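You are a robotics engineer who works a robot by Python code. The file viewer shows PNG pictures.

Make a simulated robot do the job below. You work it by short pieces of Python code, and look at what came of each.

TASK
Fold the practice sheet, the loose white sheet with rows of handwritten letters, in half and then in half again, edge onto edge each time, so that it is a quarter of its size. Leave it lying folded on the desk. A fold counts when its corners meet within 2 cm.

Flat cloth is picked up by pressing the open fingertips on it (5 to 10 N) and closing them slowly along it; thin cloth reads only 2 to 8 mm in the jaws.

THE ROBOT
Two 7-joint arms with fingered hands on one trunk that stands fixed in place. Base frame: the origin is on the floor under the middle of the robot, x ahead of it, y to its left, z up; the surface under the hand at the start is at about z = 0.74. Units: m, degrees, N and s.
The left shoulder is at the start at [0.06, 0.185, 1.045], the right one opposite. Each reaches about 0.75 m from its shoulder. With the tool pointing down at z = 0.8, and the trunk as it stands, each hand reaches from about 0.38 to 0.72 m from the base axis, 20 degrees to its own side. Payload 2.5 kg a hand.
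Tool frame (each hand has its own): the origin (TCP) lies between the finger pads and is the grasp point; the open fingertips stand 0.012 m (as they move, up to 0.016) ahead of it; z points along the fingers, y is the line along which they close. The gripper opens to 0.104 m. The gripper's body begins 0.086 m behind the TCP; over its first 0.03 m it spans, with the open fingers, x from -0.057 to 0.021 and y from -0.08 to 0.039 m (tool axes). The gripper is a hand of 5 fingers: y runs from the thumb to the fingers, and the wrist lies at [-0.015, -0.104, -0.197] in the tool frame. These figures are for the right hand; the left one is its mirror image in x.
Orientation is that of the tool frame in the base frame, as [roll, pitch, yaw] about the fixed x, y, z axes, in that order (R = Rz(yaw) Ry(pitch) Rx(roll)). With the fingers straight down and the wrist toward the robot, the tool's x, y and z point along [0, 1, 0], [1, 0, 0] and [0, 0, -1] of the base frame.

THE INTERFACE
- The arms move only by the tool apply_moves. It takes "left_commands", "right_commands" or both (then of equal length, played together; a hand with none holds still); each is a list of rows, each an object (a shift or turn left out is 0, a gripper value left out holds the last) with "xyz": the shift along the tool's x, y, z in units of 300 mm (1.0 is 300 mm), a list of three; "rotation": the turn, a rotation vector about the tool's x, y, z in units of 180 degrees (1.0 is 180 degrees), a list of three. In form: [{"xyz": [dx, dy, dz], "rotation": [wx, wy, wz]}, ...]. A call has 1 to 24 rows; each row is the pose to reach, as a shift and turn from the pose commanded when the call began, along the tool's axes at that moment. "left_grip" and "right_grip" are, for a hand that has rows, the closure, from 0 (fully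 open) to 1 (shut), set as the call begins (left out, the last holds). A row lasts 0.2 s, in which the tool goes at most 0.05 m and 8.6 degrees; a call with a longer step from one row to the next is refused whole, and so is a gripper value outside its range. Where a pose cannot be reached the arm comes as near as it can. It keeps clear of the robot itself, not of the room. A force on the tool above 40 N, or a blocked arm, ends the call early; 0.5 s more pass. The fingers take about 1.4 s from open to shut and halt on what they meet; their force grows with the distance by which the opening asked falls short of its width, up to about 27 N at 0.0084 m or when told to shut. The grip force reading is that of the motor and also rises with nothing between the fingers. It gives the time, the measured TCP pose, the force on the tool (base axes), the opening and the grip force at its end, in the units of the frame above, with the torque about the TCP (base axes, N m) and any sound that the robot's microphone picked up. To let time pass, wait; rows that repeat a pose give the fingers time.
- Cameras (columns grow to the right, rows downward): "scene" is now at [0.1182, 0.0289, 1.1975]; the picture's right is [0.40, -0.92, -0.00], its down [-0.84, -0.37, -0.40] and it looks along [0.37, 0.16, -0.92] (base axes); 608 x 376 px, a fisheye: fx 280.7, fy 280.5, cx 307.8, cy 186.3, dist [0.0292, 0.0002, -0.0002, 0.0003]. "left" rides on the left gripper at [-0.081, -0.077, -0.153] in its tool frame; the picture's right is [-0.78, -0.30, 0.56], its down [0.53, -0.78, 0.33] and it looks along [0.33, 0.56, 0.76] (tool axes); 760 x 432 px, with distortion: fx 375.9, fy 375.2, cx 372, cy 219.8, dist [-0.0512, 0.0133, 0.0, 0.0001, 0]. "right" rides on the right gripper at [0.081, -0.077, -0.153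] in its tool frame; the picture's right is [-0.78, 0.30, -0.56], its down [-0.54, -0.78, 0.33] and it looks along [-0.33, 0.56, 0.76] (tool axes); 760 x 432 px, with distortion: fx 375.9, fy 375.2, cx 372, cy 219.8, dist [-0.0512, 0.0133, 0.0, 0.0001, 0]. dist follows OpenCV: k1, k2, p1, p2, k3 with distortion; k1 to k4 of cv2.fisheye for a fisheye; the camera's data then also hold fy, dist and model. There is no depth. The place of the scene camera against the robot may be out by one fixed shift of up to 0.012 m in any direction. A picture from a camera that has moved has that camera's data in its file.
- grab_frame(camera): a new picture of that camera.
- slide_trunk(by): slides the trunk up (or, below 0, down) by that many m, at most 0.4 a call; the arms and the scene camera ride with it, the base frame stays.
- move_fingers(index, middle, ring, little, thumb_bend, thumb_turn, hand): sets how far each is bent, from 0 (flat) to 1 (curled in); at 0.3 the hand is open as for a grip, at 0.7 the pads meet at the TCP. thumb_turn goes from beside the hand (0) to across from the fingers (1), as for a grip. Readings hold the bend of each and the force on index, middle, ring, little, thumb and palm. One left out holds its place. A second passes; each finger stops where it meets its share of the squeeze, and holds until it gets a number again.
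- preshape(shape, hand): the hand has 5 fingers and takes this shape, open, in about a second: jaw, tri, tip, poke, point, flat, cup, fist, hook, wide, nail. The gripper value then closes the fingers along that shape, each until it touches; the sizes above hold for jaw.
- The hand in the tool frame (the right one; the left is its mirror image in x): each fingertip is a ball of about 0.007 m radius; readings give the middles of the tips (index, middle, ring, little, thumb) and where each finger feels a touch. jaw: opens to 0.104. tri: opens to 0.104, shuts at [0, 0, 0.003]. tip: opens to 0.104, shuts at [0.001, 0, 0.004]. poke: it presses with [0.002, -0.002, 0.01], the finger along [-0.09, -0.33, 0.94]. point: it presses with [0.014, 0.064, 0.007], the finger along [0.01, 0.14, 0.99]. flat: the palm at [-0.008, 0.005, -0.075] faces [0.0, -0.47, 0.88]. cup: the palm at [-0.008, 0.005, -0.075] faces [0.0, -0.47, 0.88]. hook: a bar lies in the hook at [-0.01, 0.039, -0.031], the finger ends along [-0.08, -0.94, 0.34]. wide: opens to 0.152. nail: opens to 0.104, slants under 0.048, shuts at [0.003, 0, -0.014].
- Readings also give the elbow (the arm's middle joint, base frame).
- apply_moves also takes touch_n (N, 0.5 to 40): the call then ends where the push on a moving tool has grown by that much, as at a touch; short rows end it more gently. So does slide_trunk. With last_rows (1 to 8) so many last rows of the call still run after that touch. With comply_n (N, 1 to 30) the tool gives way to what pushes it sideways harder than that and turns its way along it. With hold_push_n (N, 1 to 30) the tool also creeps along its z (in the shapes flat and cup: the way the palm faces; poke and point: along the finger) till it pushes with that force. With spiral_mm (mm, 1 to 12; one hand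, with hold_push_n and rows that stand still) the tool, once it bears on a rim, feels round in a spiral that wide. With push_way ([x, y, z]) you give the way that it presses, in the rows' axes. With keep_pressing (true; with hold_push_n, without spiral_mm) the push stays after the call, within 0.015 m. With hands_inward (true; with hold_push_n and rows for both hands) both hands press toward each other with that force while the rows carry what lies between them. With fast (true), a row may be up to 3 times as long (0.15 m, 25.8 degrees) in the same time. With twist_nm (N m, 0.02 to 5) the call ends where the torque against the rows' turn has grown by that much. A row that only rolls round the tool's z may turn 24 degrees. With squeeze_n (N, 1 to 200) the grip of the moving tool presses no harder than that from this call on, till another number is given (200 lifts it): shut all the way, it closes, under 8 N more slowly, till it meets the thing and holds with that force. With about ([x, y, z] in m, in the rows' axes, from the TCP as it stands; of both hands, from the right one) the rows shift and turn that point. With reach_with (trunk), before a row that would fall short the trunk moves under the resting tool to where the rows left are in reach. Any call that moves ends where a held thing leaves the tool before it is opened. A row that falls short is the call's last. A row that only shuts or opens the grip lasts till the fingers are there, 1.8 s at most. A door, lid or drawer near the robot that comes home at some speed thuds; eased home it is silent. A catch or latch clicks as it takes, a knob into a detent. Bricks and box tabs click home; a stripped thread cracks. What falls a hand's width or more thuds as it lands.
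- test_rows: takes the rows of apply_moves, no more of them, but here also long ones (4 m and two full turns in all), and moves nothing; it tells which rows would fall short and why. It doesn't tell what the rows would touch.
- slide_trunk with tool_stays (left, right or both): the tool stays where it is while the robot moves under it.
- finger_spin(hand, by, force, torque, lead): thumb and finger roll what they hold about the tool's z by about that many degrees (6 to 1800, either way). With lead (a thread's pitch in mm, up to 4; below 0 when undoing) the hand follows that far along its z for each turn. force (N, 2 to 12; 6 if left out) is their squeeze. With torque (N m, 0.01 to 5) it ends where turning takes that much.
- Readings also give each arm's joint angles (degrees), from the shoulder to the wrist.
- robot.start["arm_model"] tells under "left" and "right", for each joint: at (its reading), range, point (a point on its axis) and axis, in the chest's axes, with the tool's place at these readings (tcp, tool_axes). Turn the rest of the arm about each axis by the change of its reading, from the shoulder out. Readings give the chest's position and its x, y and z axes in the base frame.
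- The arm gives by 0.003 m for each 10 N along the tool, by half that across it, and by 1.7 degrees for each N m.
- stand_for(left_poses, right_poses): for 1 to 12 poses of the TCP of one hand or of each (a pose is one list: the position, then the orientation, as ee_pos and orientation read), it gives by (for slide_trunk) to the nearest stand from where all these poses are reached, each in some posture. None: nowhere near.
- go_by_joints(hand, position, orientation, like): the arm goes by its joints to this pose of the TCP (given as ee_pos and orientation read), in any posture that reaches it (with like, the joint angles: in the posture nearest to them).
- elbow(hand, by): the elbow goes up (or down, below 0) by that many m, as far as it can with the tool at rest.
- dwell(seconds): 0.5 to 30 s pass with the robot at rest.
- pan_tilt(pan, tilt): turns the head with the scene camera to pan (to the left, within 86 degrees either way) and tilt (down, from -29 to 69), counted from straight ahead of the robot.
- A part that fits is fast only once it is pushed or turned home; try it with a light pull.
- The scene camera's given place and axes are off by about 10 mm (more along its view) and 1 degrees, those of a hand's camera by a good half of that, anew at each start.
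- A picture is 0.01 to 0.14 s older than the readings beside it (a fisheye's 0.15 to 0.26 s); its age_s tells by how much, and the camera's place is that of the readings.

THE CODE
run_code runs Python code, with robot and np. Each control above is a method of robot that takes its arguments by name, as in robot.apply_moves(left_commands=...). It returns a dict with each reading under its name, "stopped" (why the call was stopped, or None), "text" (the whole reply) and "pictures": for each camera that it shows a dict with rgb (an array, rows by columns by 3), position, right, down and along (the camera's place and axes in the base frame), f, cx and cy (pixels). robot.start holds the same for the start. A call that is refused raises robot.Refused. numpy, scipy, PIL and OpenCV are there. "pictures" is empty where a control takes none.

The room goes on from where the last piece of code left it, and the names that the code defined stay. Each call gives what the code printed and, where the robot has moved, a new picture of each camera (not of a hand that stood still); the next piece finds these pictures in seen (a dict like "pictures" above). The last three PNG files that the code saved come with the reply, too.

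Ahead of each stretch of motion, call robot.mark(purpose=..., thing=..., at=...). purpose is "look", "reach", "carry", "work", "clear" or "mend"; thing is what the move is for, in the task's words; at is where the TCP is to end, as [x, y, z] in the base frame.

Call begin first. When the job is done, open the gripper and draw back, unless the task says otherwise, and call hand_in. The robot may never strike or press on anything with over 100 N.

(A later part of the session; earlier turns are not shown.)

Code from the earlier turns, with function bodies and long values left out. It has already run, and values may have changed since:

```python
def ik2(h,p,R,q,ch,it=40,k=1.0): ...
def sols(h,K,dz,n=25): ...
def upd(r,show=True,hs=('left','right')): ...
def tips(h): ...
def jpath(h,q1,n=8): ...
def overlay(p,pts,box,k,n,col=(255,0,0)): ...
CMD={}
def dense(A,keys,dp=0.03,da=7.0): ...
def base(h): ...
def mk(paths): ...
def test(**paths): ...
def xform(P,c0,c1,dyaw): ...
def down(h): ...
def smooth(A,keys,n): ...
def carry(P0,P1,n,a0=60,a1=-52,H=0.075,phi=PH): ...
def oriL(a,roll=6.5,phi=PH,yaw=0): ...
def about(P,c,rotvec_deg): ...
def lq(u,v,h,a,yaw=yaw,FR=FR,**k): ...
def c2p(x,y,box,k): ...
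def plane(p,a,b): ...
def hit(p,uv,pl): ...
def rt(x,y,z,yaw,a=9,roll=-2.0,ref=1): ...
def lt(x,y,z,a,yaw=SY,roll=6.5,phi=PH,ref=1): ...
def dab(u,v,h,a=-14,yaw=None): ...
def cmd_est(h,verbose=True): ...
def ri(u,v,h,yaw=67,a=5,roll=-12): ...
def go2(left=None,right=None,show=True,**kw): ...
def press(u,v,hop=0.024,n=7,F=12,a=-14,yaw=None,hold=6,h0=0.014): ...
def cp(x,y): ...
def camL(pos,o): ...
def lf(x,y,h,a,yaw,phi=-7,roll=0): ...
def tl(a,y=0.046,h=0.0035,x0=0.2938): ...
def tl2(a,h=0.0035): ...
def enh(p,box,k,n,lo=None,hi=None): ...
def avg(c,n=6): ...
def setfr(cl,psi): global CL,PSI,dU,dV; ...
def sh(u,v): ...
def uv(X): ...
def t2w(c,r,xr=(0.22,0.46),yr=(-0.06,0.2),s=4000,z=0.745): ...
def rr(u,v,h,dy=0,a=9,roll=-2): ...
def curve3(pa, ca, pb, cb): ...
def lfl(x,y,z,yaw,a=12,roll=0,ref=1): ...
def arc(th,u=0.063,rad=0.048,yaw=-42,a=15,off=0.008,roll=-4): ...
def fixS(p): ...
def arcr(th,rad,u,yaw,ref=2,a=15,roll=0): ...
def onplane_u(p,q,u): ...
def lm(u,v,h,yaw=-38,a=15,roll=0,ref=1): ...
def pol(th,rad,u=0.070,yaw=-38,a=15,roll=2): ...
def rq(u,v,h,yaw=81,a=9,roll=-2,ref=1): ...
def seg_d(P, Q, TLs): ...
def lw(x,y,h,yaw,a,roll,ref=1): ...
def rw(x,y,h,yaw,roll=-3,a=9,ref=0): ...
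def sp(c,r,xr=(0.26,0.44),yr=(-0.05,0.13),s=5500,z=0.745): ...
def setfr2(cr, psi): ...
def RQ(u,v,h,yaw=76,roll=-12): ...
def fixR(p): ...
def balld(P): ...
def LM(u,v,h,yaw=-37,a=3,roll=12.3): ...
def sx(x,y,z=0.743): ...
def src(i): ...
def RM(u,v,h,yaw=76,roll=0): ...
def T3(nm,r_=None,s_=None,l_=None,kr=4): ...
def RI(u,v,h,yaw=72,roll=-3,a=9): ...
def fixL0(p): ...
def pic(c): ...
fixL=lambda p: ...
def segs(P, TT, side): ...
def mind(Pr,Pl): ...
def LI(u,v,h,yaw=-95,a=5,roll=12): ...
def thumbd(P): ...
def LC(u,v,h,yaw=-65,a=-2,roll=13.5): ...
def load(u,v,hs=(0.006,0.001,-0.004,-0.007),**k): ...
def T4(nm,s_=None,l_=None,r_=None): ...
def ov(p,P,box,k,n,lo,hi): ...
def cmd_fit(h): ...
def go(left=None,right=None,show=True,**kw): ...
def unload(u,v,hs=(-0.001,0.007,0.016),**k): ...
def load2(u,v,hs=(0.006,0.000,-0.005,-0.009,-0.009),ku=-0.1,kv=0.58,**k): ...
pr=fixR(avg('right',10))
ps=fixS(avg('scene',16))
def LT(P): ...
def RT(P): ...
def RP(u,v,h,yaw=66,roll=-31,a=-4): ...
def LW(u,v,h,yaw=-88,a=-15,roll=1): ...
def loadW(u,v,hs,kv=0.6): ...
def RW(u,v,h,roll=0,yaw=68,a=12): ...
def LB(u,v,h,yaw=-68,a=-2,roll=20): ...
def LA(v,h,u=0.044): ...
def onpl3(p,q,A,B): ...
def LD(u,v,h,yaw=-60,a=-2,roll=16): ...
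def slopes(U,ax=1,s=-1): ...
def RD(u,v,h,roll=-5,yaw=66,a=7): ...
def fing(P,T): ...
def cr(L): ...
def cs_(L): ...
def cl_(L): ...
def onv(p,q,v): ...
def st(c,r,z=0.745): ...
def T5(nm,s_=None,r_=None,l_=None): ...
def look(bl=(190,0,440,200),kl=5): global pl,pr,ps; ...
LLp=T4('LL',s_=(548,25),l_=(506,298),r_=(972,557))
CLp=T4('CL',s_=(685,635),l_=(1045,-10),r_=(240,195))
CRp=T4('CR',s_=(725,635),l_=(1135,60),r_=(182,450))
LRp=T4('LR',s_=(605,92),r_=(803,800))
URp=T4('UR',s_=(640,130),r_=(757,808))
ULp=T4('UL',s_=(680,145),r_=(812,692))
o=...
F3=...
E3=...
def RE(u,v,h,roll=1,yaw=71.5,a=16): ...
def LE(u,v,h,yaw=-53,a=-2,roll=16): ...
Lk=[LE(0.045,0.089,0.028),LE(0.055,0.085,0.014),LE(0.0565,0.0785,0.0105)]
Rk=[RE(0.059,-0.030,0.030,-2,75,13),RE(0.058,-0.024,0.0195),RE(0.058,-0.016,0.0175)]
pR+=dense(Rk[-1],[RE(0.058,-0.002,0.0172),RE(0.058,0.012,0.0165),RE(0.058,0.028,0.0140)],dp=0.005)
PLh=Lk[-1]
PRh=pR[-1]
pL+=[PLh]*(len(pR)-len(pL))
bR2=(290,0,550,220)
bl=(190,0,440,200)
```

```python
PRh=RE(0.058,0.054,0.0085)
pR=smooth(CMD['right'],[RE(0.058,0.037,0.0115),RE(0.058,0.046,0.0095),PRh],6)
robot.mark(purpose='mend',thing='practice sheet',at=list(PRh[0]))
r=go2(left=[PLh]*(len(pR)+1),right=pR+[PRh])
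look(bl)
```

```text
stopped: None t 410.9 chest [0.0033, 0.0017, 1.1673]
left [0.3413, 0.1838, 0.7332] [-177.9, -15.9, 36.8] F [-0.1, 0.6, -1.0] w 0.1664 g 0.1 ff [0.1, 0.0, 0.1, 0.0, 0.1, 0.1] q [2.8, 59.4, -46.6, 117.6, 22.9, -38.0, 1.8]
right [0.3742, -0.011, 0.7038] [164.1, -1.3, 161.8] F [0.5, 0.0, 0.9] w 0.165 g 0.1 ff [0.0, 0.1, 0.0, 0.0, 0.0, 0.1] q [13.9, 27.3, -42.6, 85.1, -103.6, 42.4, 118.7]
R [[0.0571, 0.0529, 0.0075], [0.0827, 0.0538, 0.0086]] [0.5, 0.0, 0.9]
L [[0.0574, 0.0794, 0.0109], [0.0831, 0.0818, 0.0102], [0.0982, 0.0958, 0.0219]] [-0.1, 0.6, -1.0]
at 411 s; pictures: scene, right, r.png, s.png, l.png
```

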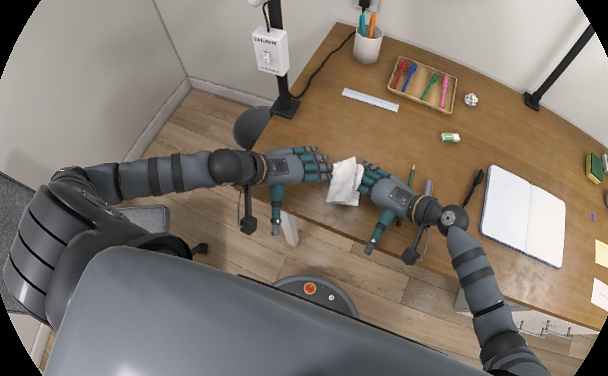

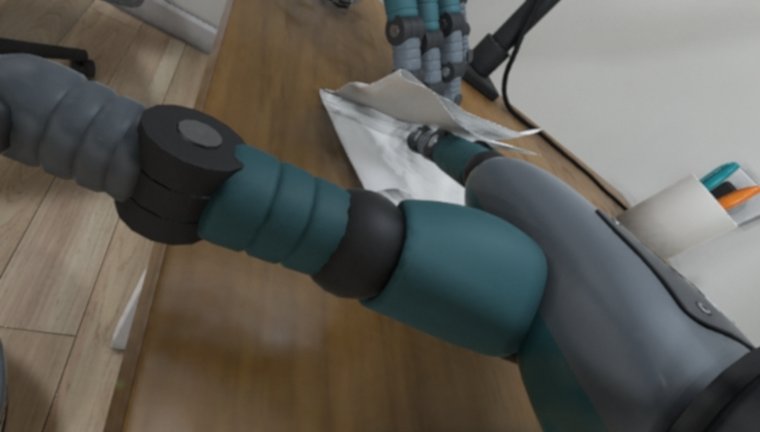

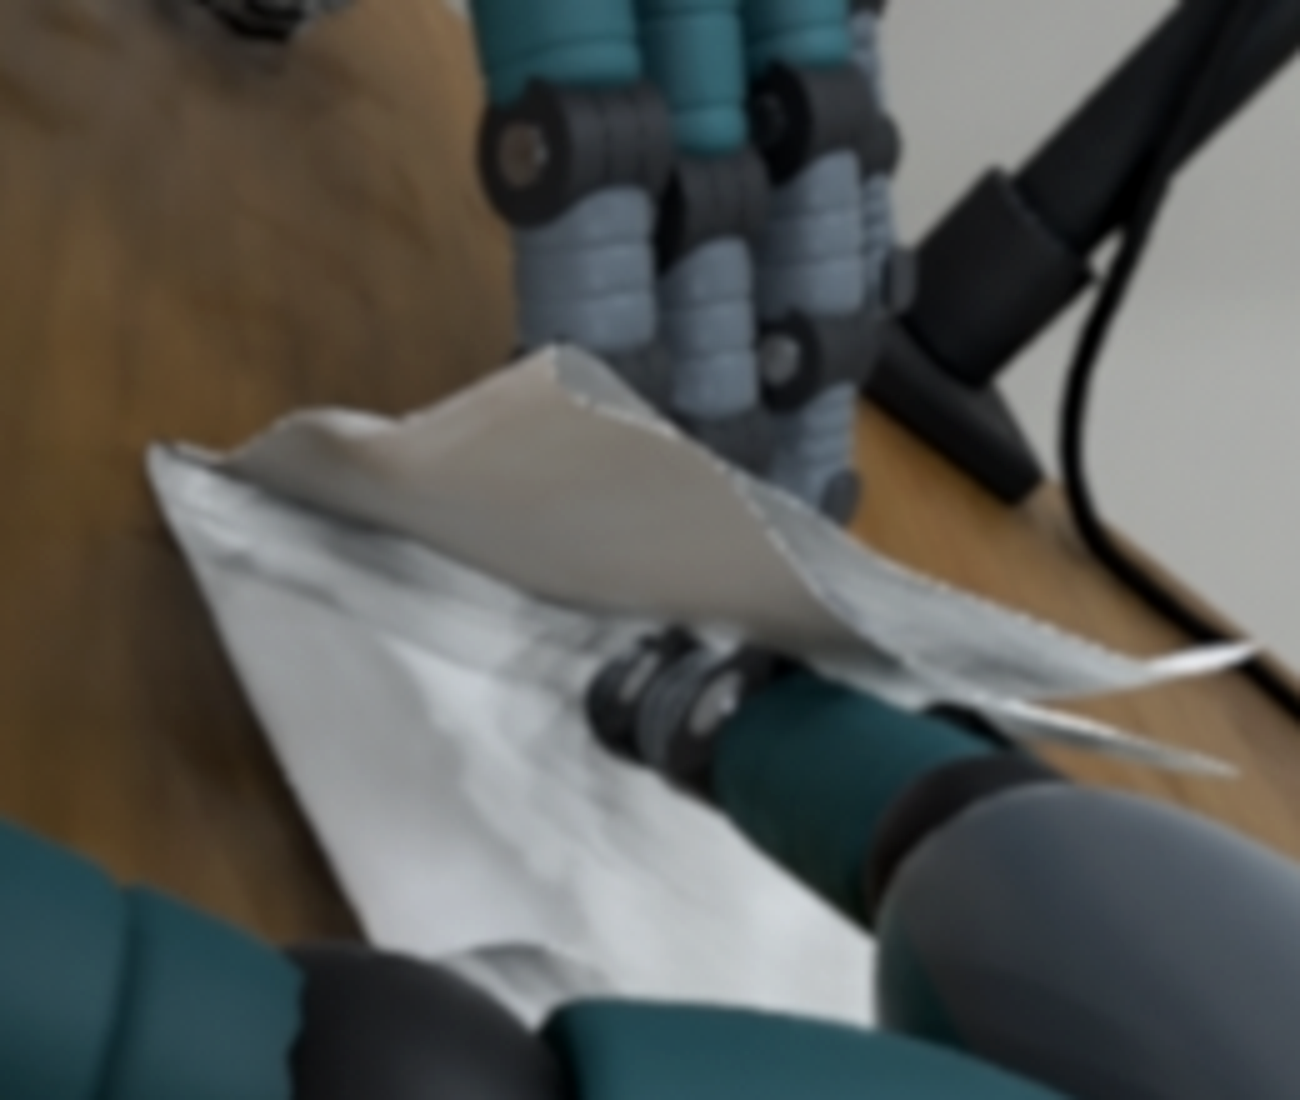

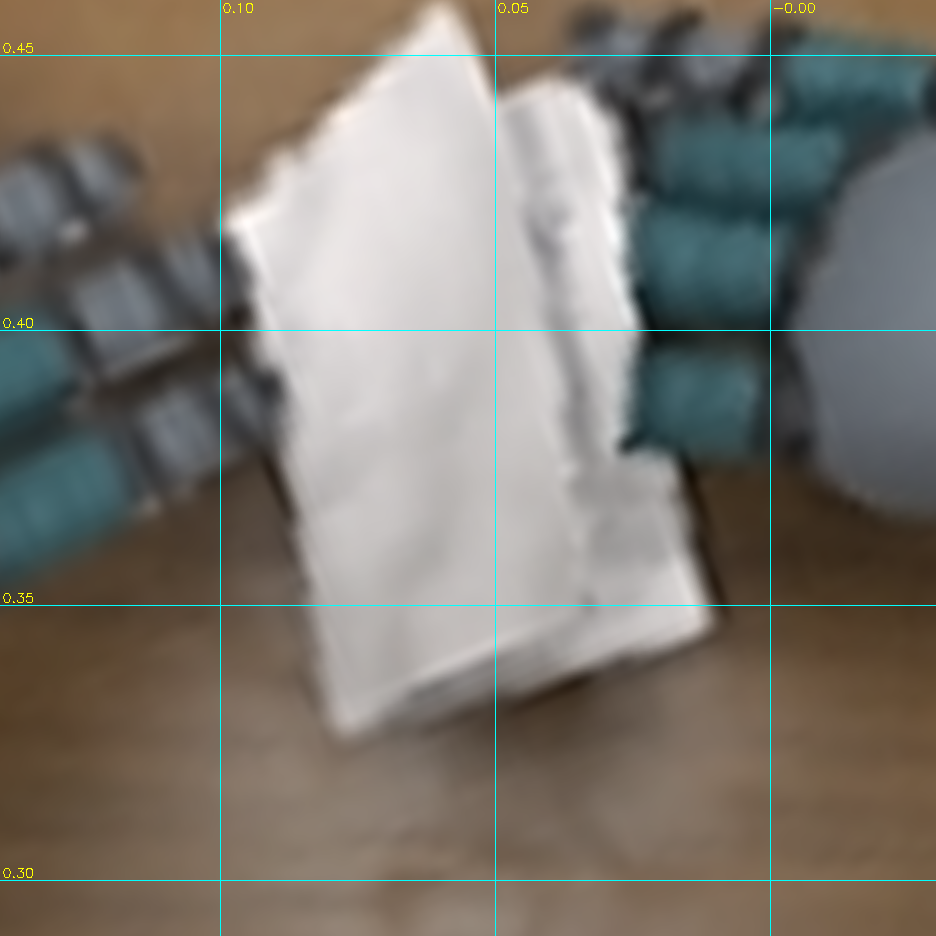

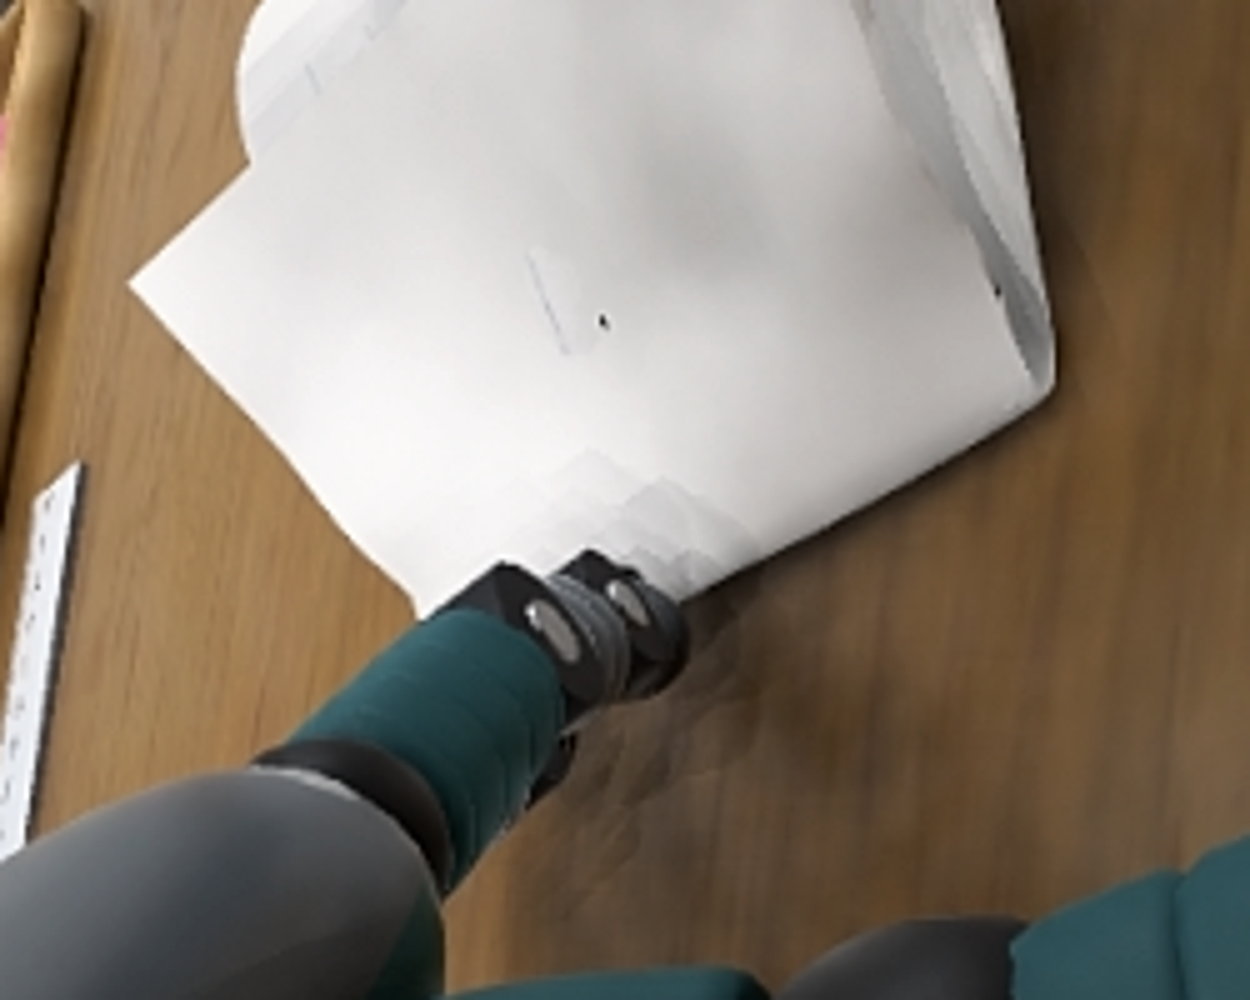

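```python
L1=LE(0.0565,0.0785,0.0060)
R1=RE(0.058,0.0560,0.0085);R2=RE(0.058,0.0675,0.0090)
pL=dense(CMD['left'],[L1],dp=0.0016);pR=dense(CMD['right'],[R1],dp=0.0007)[:len(pL)];pR+=[R1]*(len(pL)-len(pR))
pR+=dense(R1,[R2],dp=0.002);pL+=[L1]*(len(pR)-len(pL));PLh=L1;PRh=R2
robot.mark(purpose='work',thing='practice sheet',at=list(PRh[0]))
r=go2(left=pL+[PLh]*2,right=pR+[PRh]*2)
look(bl)
```

```text
stopped: None t 413.3 chest [0.0028, 0.0014, 1.1674]
left [0.3419, 0.1833, 0.728] [-178.2, -15.9, 37.1] F [-1.2, 3.2, 1.4] w 0.1667 g 0.6 ff [0.6, 1.5, 0.0, 0.0, 0.0, 0.0] q [2.7, 58.8, -46.7, 116.4, 22.7, -37.0, 1.6]
right [0.3719, 0.0018, 0.7063] [163.6, -1.3, 161.5] F [-0.2, -4.0, 1.3] w 0.1654 g 0.0 ff [0.0, 0.0, 0.1, 0.1, 0.1, 0.0] q [13.9, 25.9, -43.4, 85.5, -105.8, 41.5, 120.7]
R [[0.0588, 0.065, 0.0094], [0.084, 0.0641, 0.0109]] [-0.2, -4.0, 1.3]
L [[0.0592, 0.0794, 0.0046], [0.0847, 0.0816, 0.0038], [0.0989, 0.0956, 0.0172]] [-1.2, 3.2, 1.4]
at 413 s; pictures: scene, right, left, r.png, s.png, l.png
```

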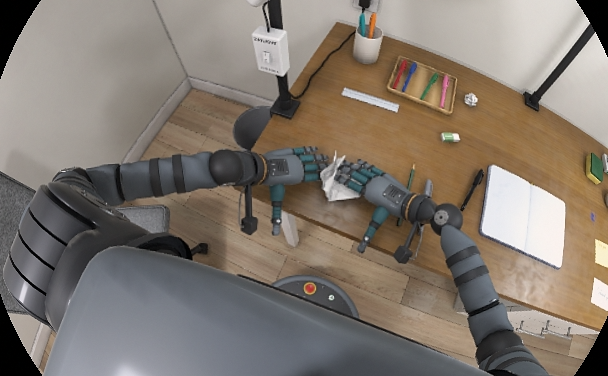

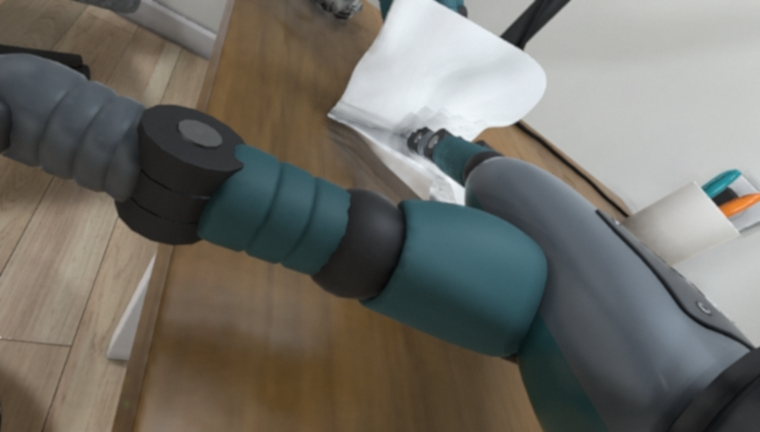

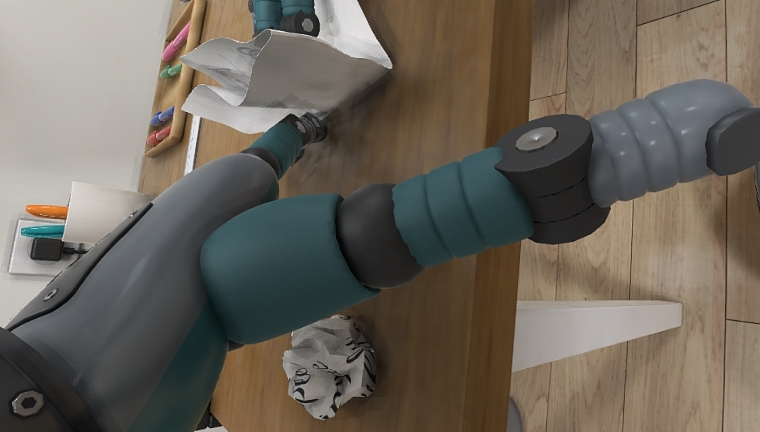

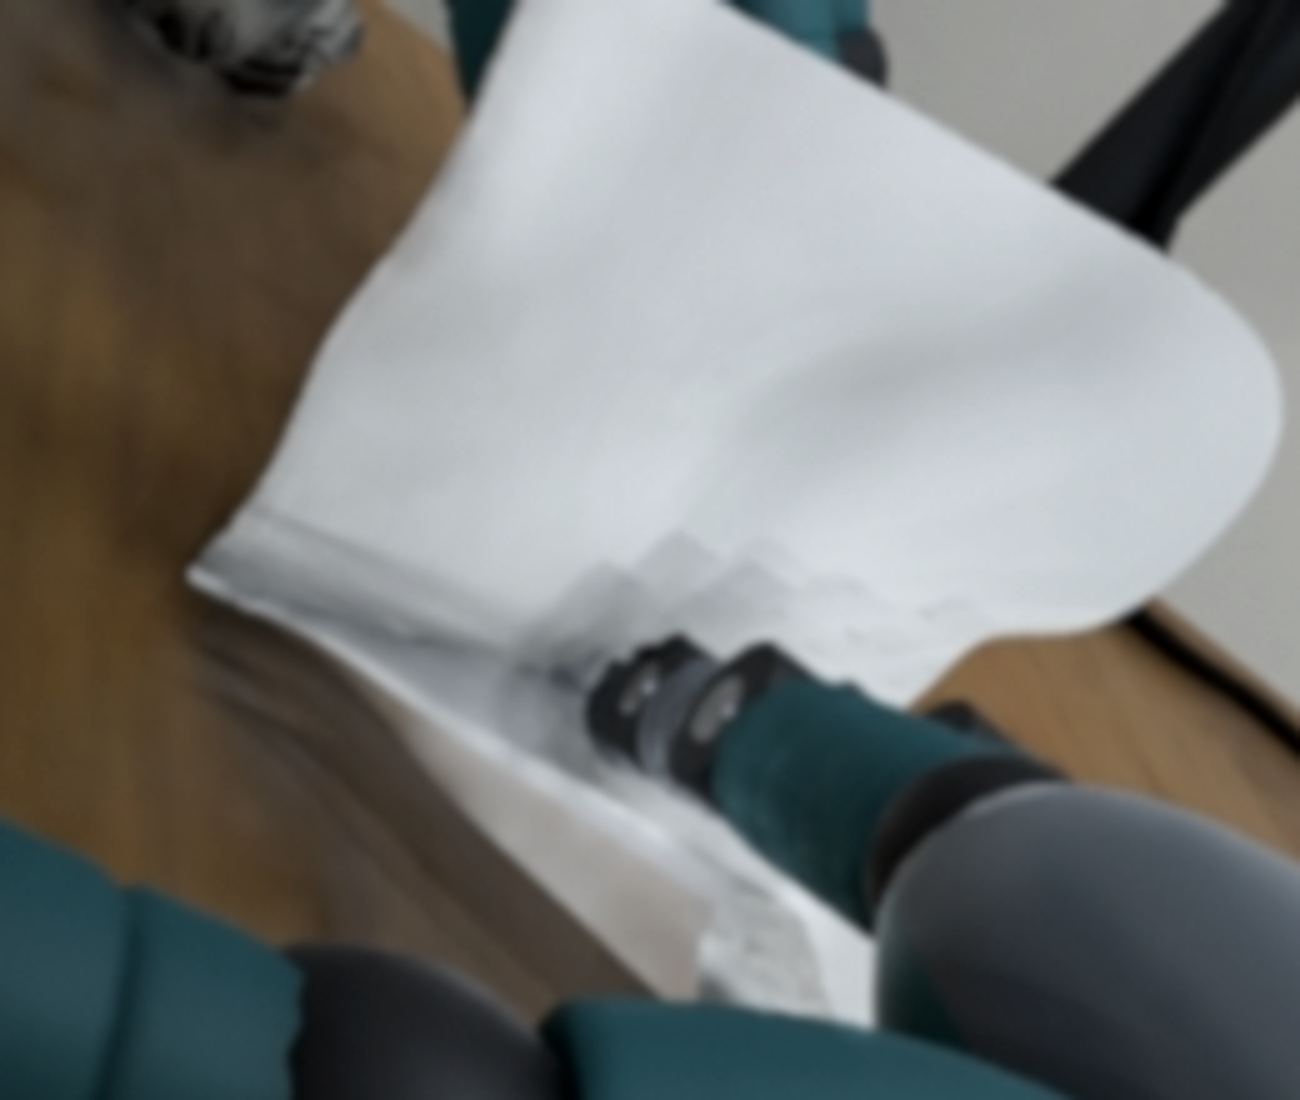

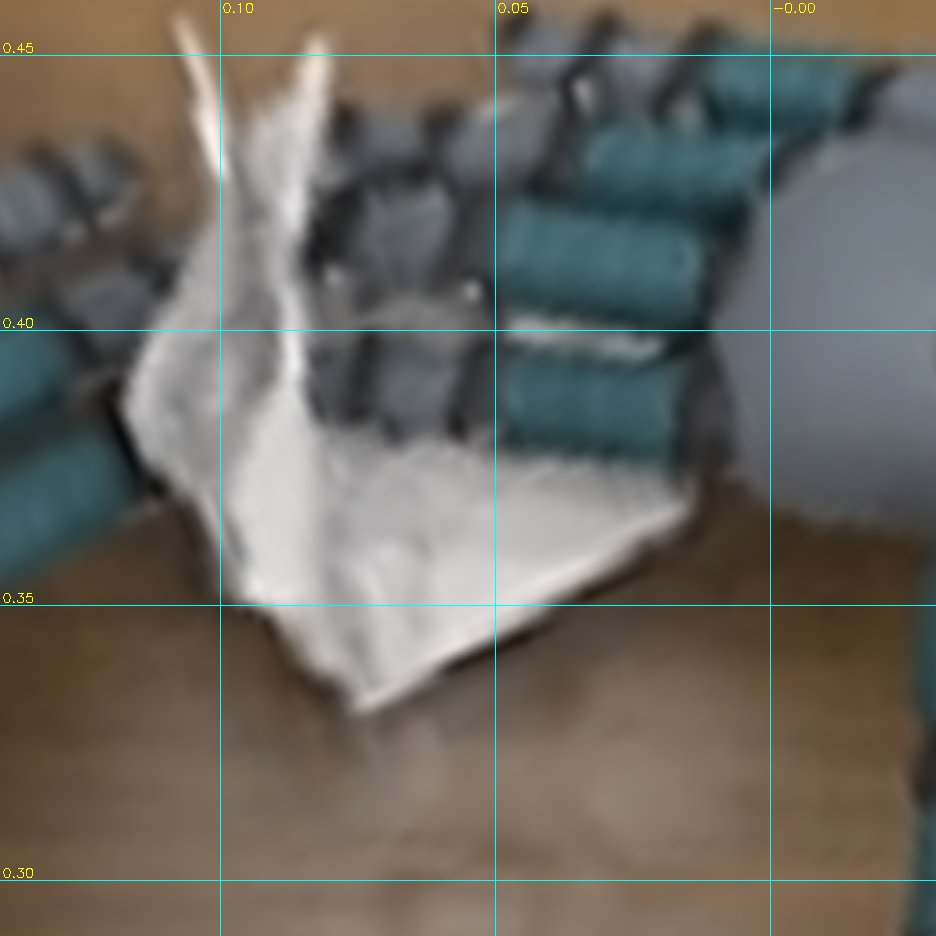

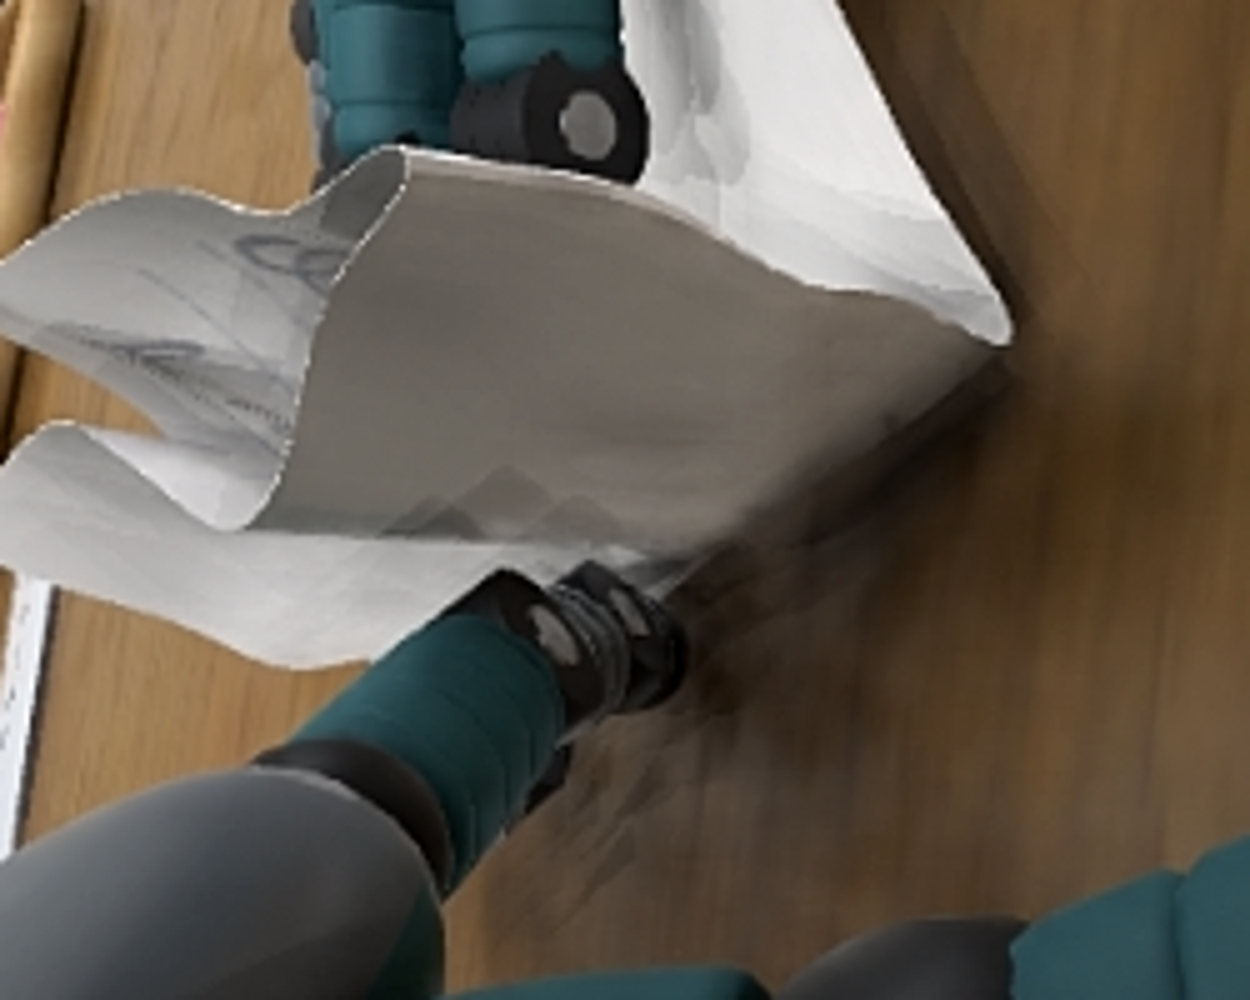

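```python
R3=RE(0.058,0.0680,0.0010);R4=RE(0.0575,0.0660,0.0005)
L2=LE(0.0565,0.0815,0.0065);L3=LE(0.057,0.088,0.0095);L4=LE(0.057,0.0885,0.019);L5=LE(0.057,0.0855,0.0275)
pR=dense(CMD['right'],[R3],dp=0.002);pL=dense(CMD['left'],[L2],dp=0.0008)[:len(pR)];pL+=[L2]*(len(pR)-len(pL))
pR+=[R3];pL+=[L2]
pL+=smooth(L2,[L3,L4,L5],7);pR+=dense(R3,[R4],dp=0.001);pR+=[R4]*(len(pL)-len(pR));PLh=L5;PRh=R4
robot.mark(purpose='work',thing='practice sheet',at=list(PLh[0]))
r=go2(left=pL+[PLh],right=pR+[PRh])
look(bl)
```

```text
stopped: stopped in row 10 (left hand): the held thing left the tool; the commanded pose is now the measured one t 415.5 chest [0.0032, 0.0017, 1.1673]
left [0.3384, 0.1909, 0.7329] [-177.9, -16.0, 36.7] F [0.3, -0.5, -0.2] w 0.1666 g 0.0 ff [0.0, 0.1, 0.0, 0.0, 0.0, 0.0] q [2.3, 60.8, -46.4, 117.4, 23.6, -36.4, 1.7]
right [0.3729, 0.0034, 0.7005] [162.8, -1.2, 161.6] F [-0.2, 0.0, 2.1] w 0.1654 g 0.0 ff [0.1, 0.0, 0.0, 0.1, 0.0, 0.0] q [13.4, 25.3, -43.1, 83.9, -103.7, 40.8, 117.6]
stopped: None t 417.8 chest [0.0022, 0.001, 1.1672]
left [0.3392, 0.1897, 0.7502] [-177.9, -16.0, 36.7] F [-0.5, -0.5, 0.1] w 0.1666 g 0.1 ff [0.1, 0.0, 0.0, 0.1, 0.0, 0.0] q [3.2, 62.8, -45.5, 120.9, 25.2, -38.9, 2.4]
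right [0.3723, 0.0035, 0.6984] [162.6, -1.2, 161.7] F [-0.6, 1.1, 5.8] w 0.166 g 0.3 ff [0.2, 0.0, 0.0, 0.1, 0.1, 0.1] q [13.6, 25.0, -43.1, 82.9, -102.9, 40.8, 116.4]
R [[0.0582, 0.069, 0.0065], [0.0843, 0.0677, 0.0082]] [-0.6, 1.1, 5.8]
L [[0.0573, 0.0857, 0.0275], [0.0816, 0.0883, 0.0272], [0.0971, 0.1019, 0.039]] [-0.5, -0.5, 0.1]
at 418 s; pictures: scene, right, left, r.png, s.png, l.png
```

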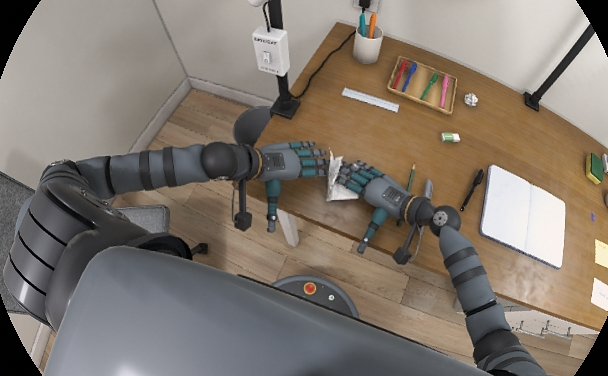

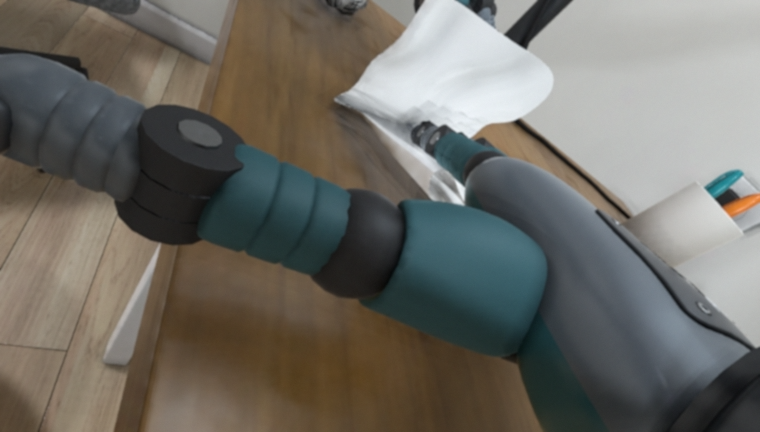

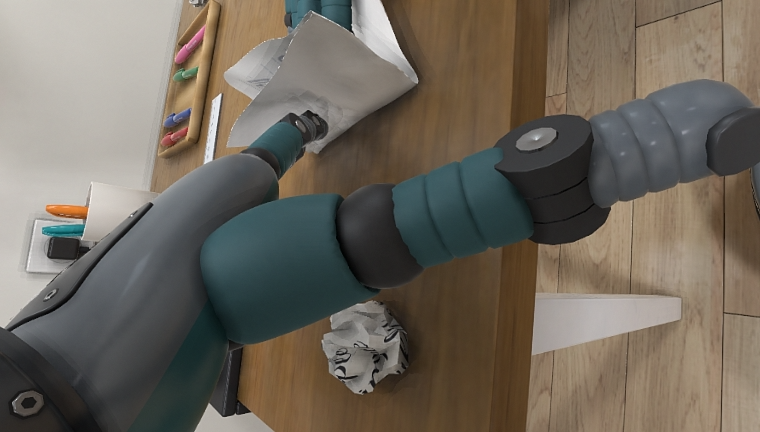

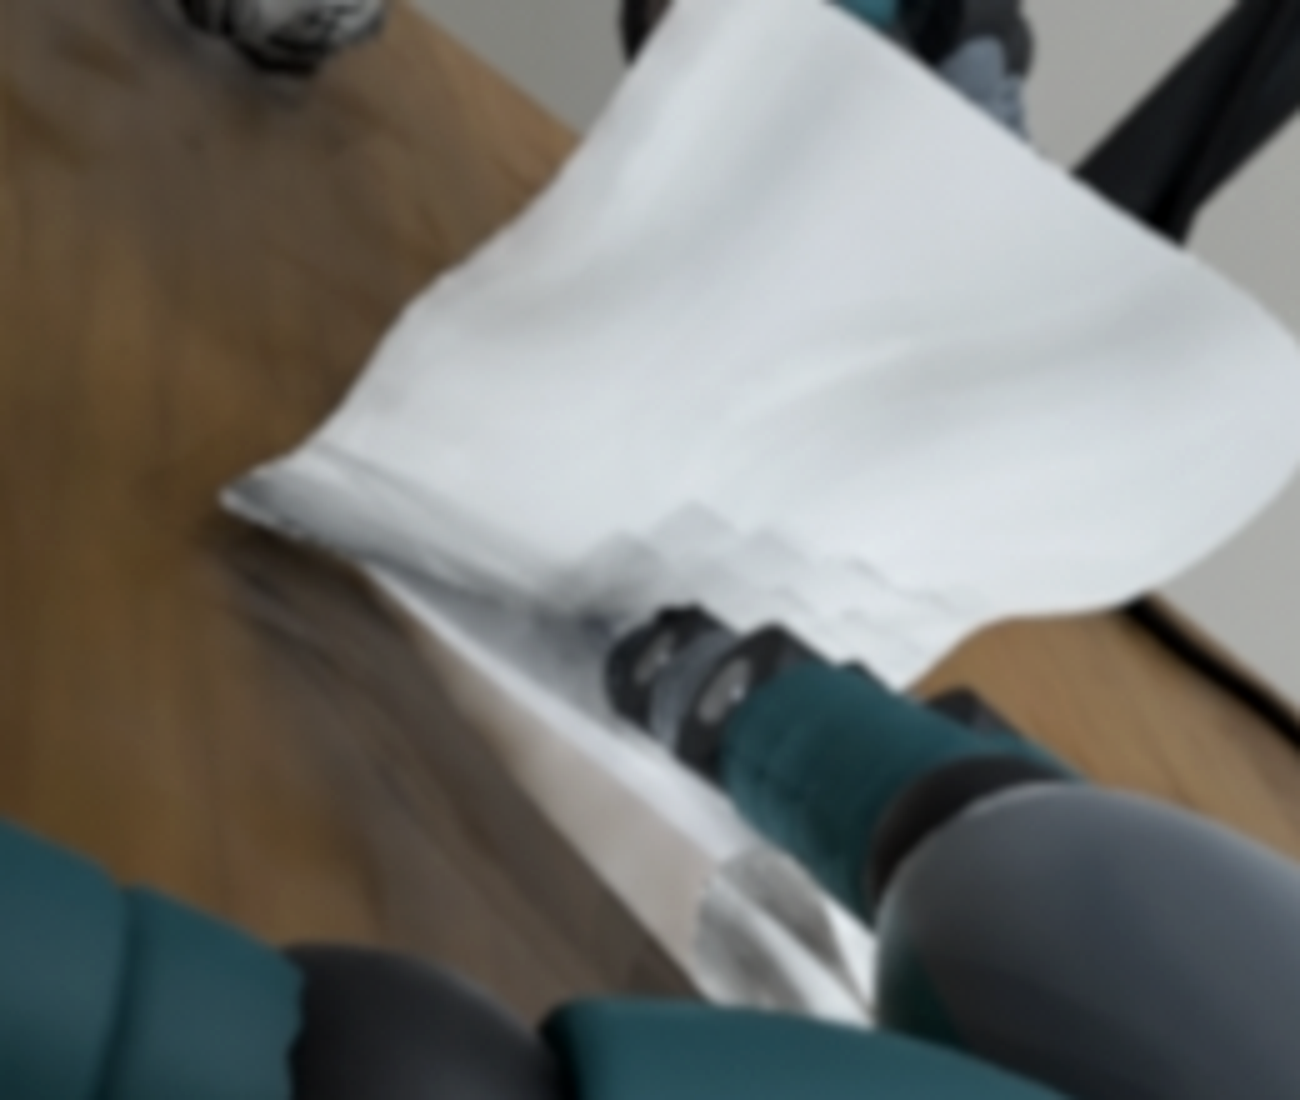

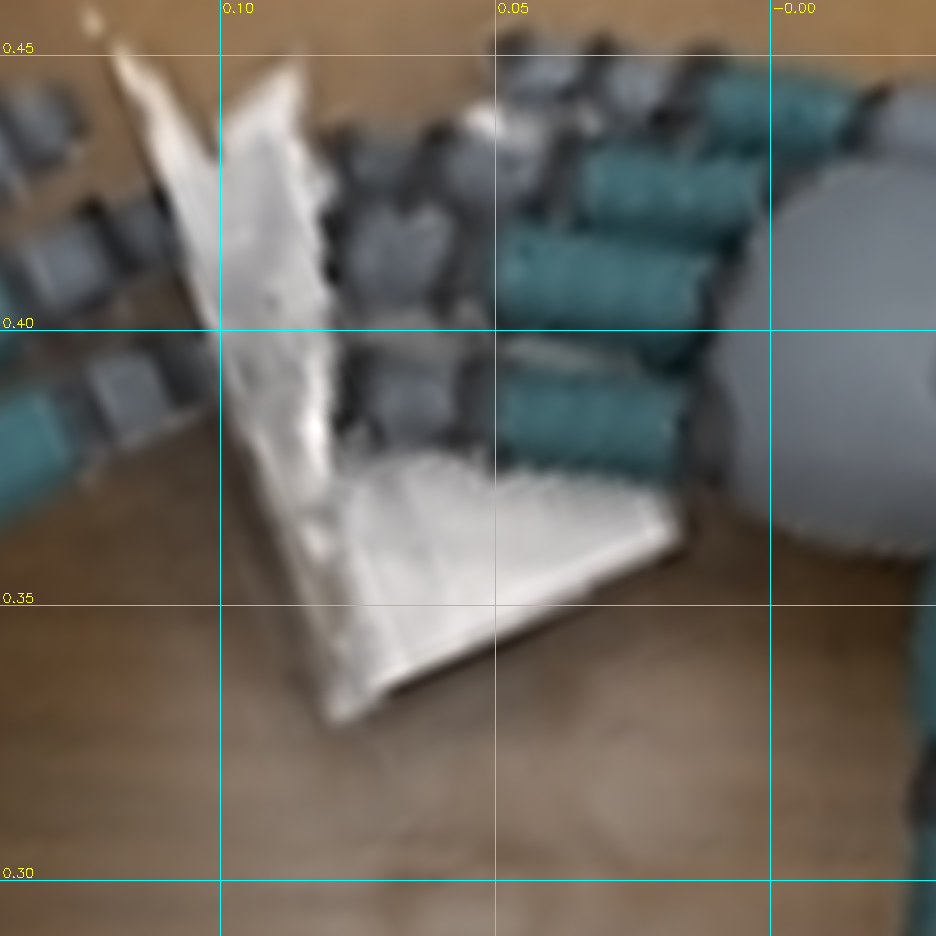

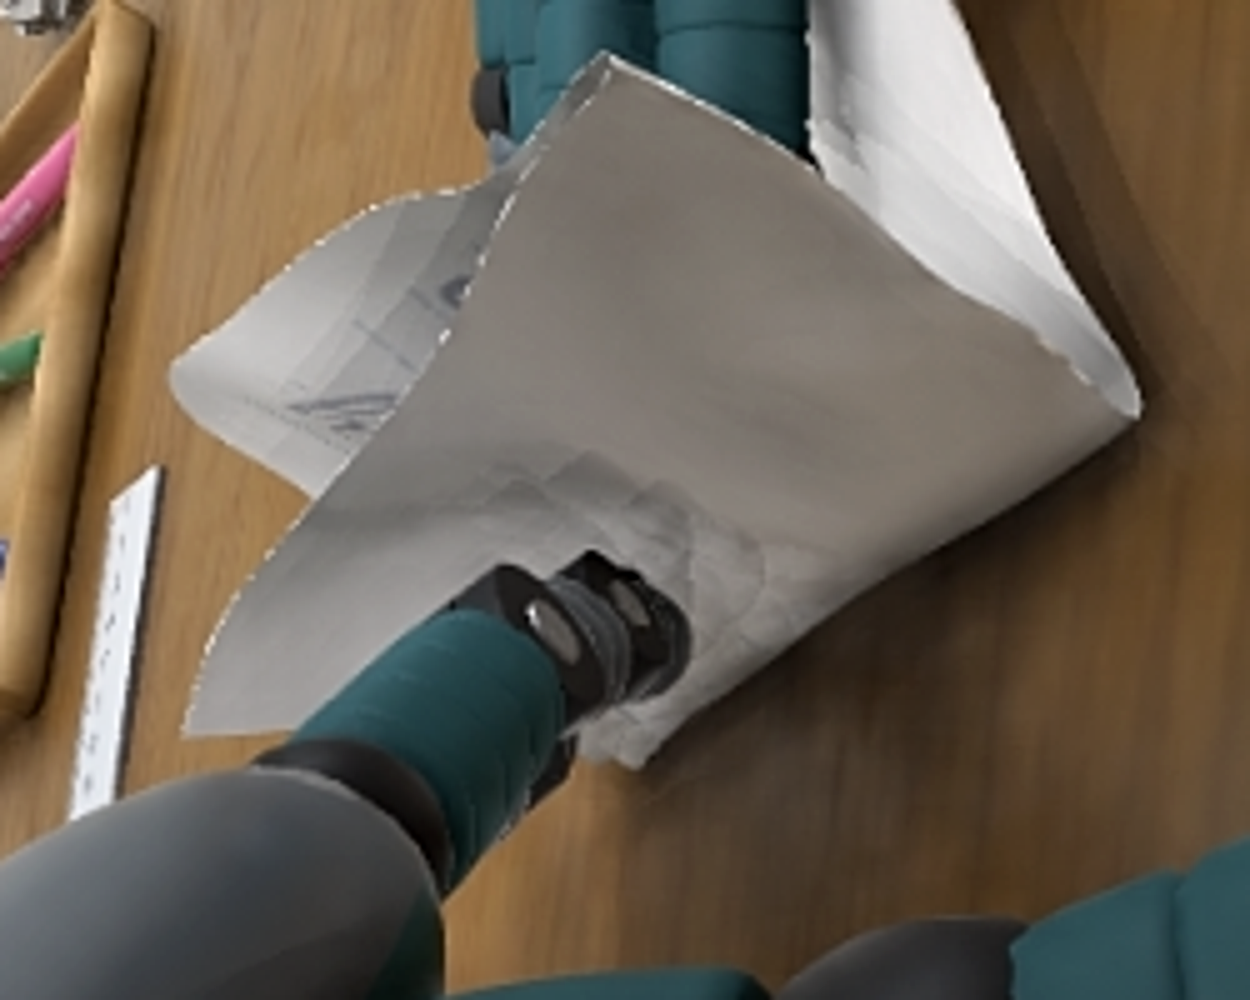

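```python
Lk=[LE(0.057,0.078,0.0325),LE(0.057,0.068,0.0345),LE(0.056,0.060,0.0345),LE(0.055,0.055,0.0335)]
pL=smooth(CMD['left'],Lk,9);PLh=Lk[-1]
print([mind(PRh,k) for k in Lk])
robot.mark(purpose='work',thing='practice sheet',at=list(PLh[0]))
r=go2(left=pL+[PLh]*2,right=[PRh]*(len(pL)+2))
look(bl)
```

```text
[(0.0341, 0, 0), (0.0321, 0, 0), (0.0292, 0, 0), (0.0267, 0, 0)]
stopped: None t 420.1 chest [0.0022, 0.0009, 1.1672]
left [0.3451, 0.1603, 0.756] [-178.1, -16.0, 36.9] F [-0.2, 0.9, 0.6] w 0.1669 g 0.1 ff [0.1, 0.0, 0.1, 0.1, 0.0, 0.0] q [5.5, 56.6, -46.5, 122.3, 22.5, -45.9, 2.9]
right [0.3723, 0.0031, 0.6983] [162.7, -1.3, 161.6] F [0.0, 1.2, 4.9] w 0.1656 g 0.4 ff [0.1, 0.0, 0.1, 0.0, 0.1, 0.0] q [13.6, 25.0, -43.0, 82.9, -102.8, 40.8, 116.3]
R [[0.0583, 0.0686, 0.0063], [0.0845, 0.0673, 0.0079]] [0.0, 1.2, 4.9]
L [[0.0576, 0.0559, 0.0336], [0.0819, 0.0585, 0.0334], [0.0973, 0.0722, 0.0451]] [-0.2, 0.9, 0.6]
at 420 s; pictures: scene, left, r.png, s.png, l.png
```

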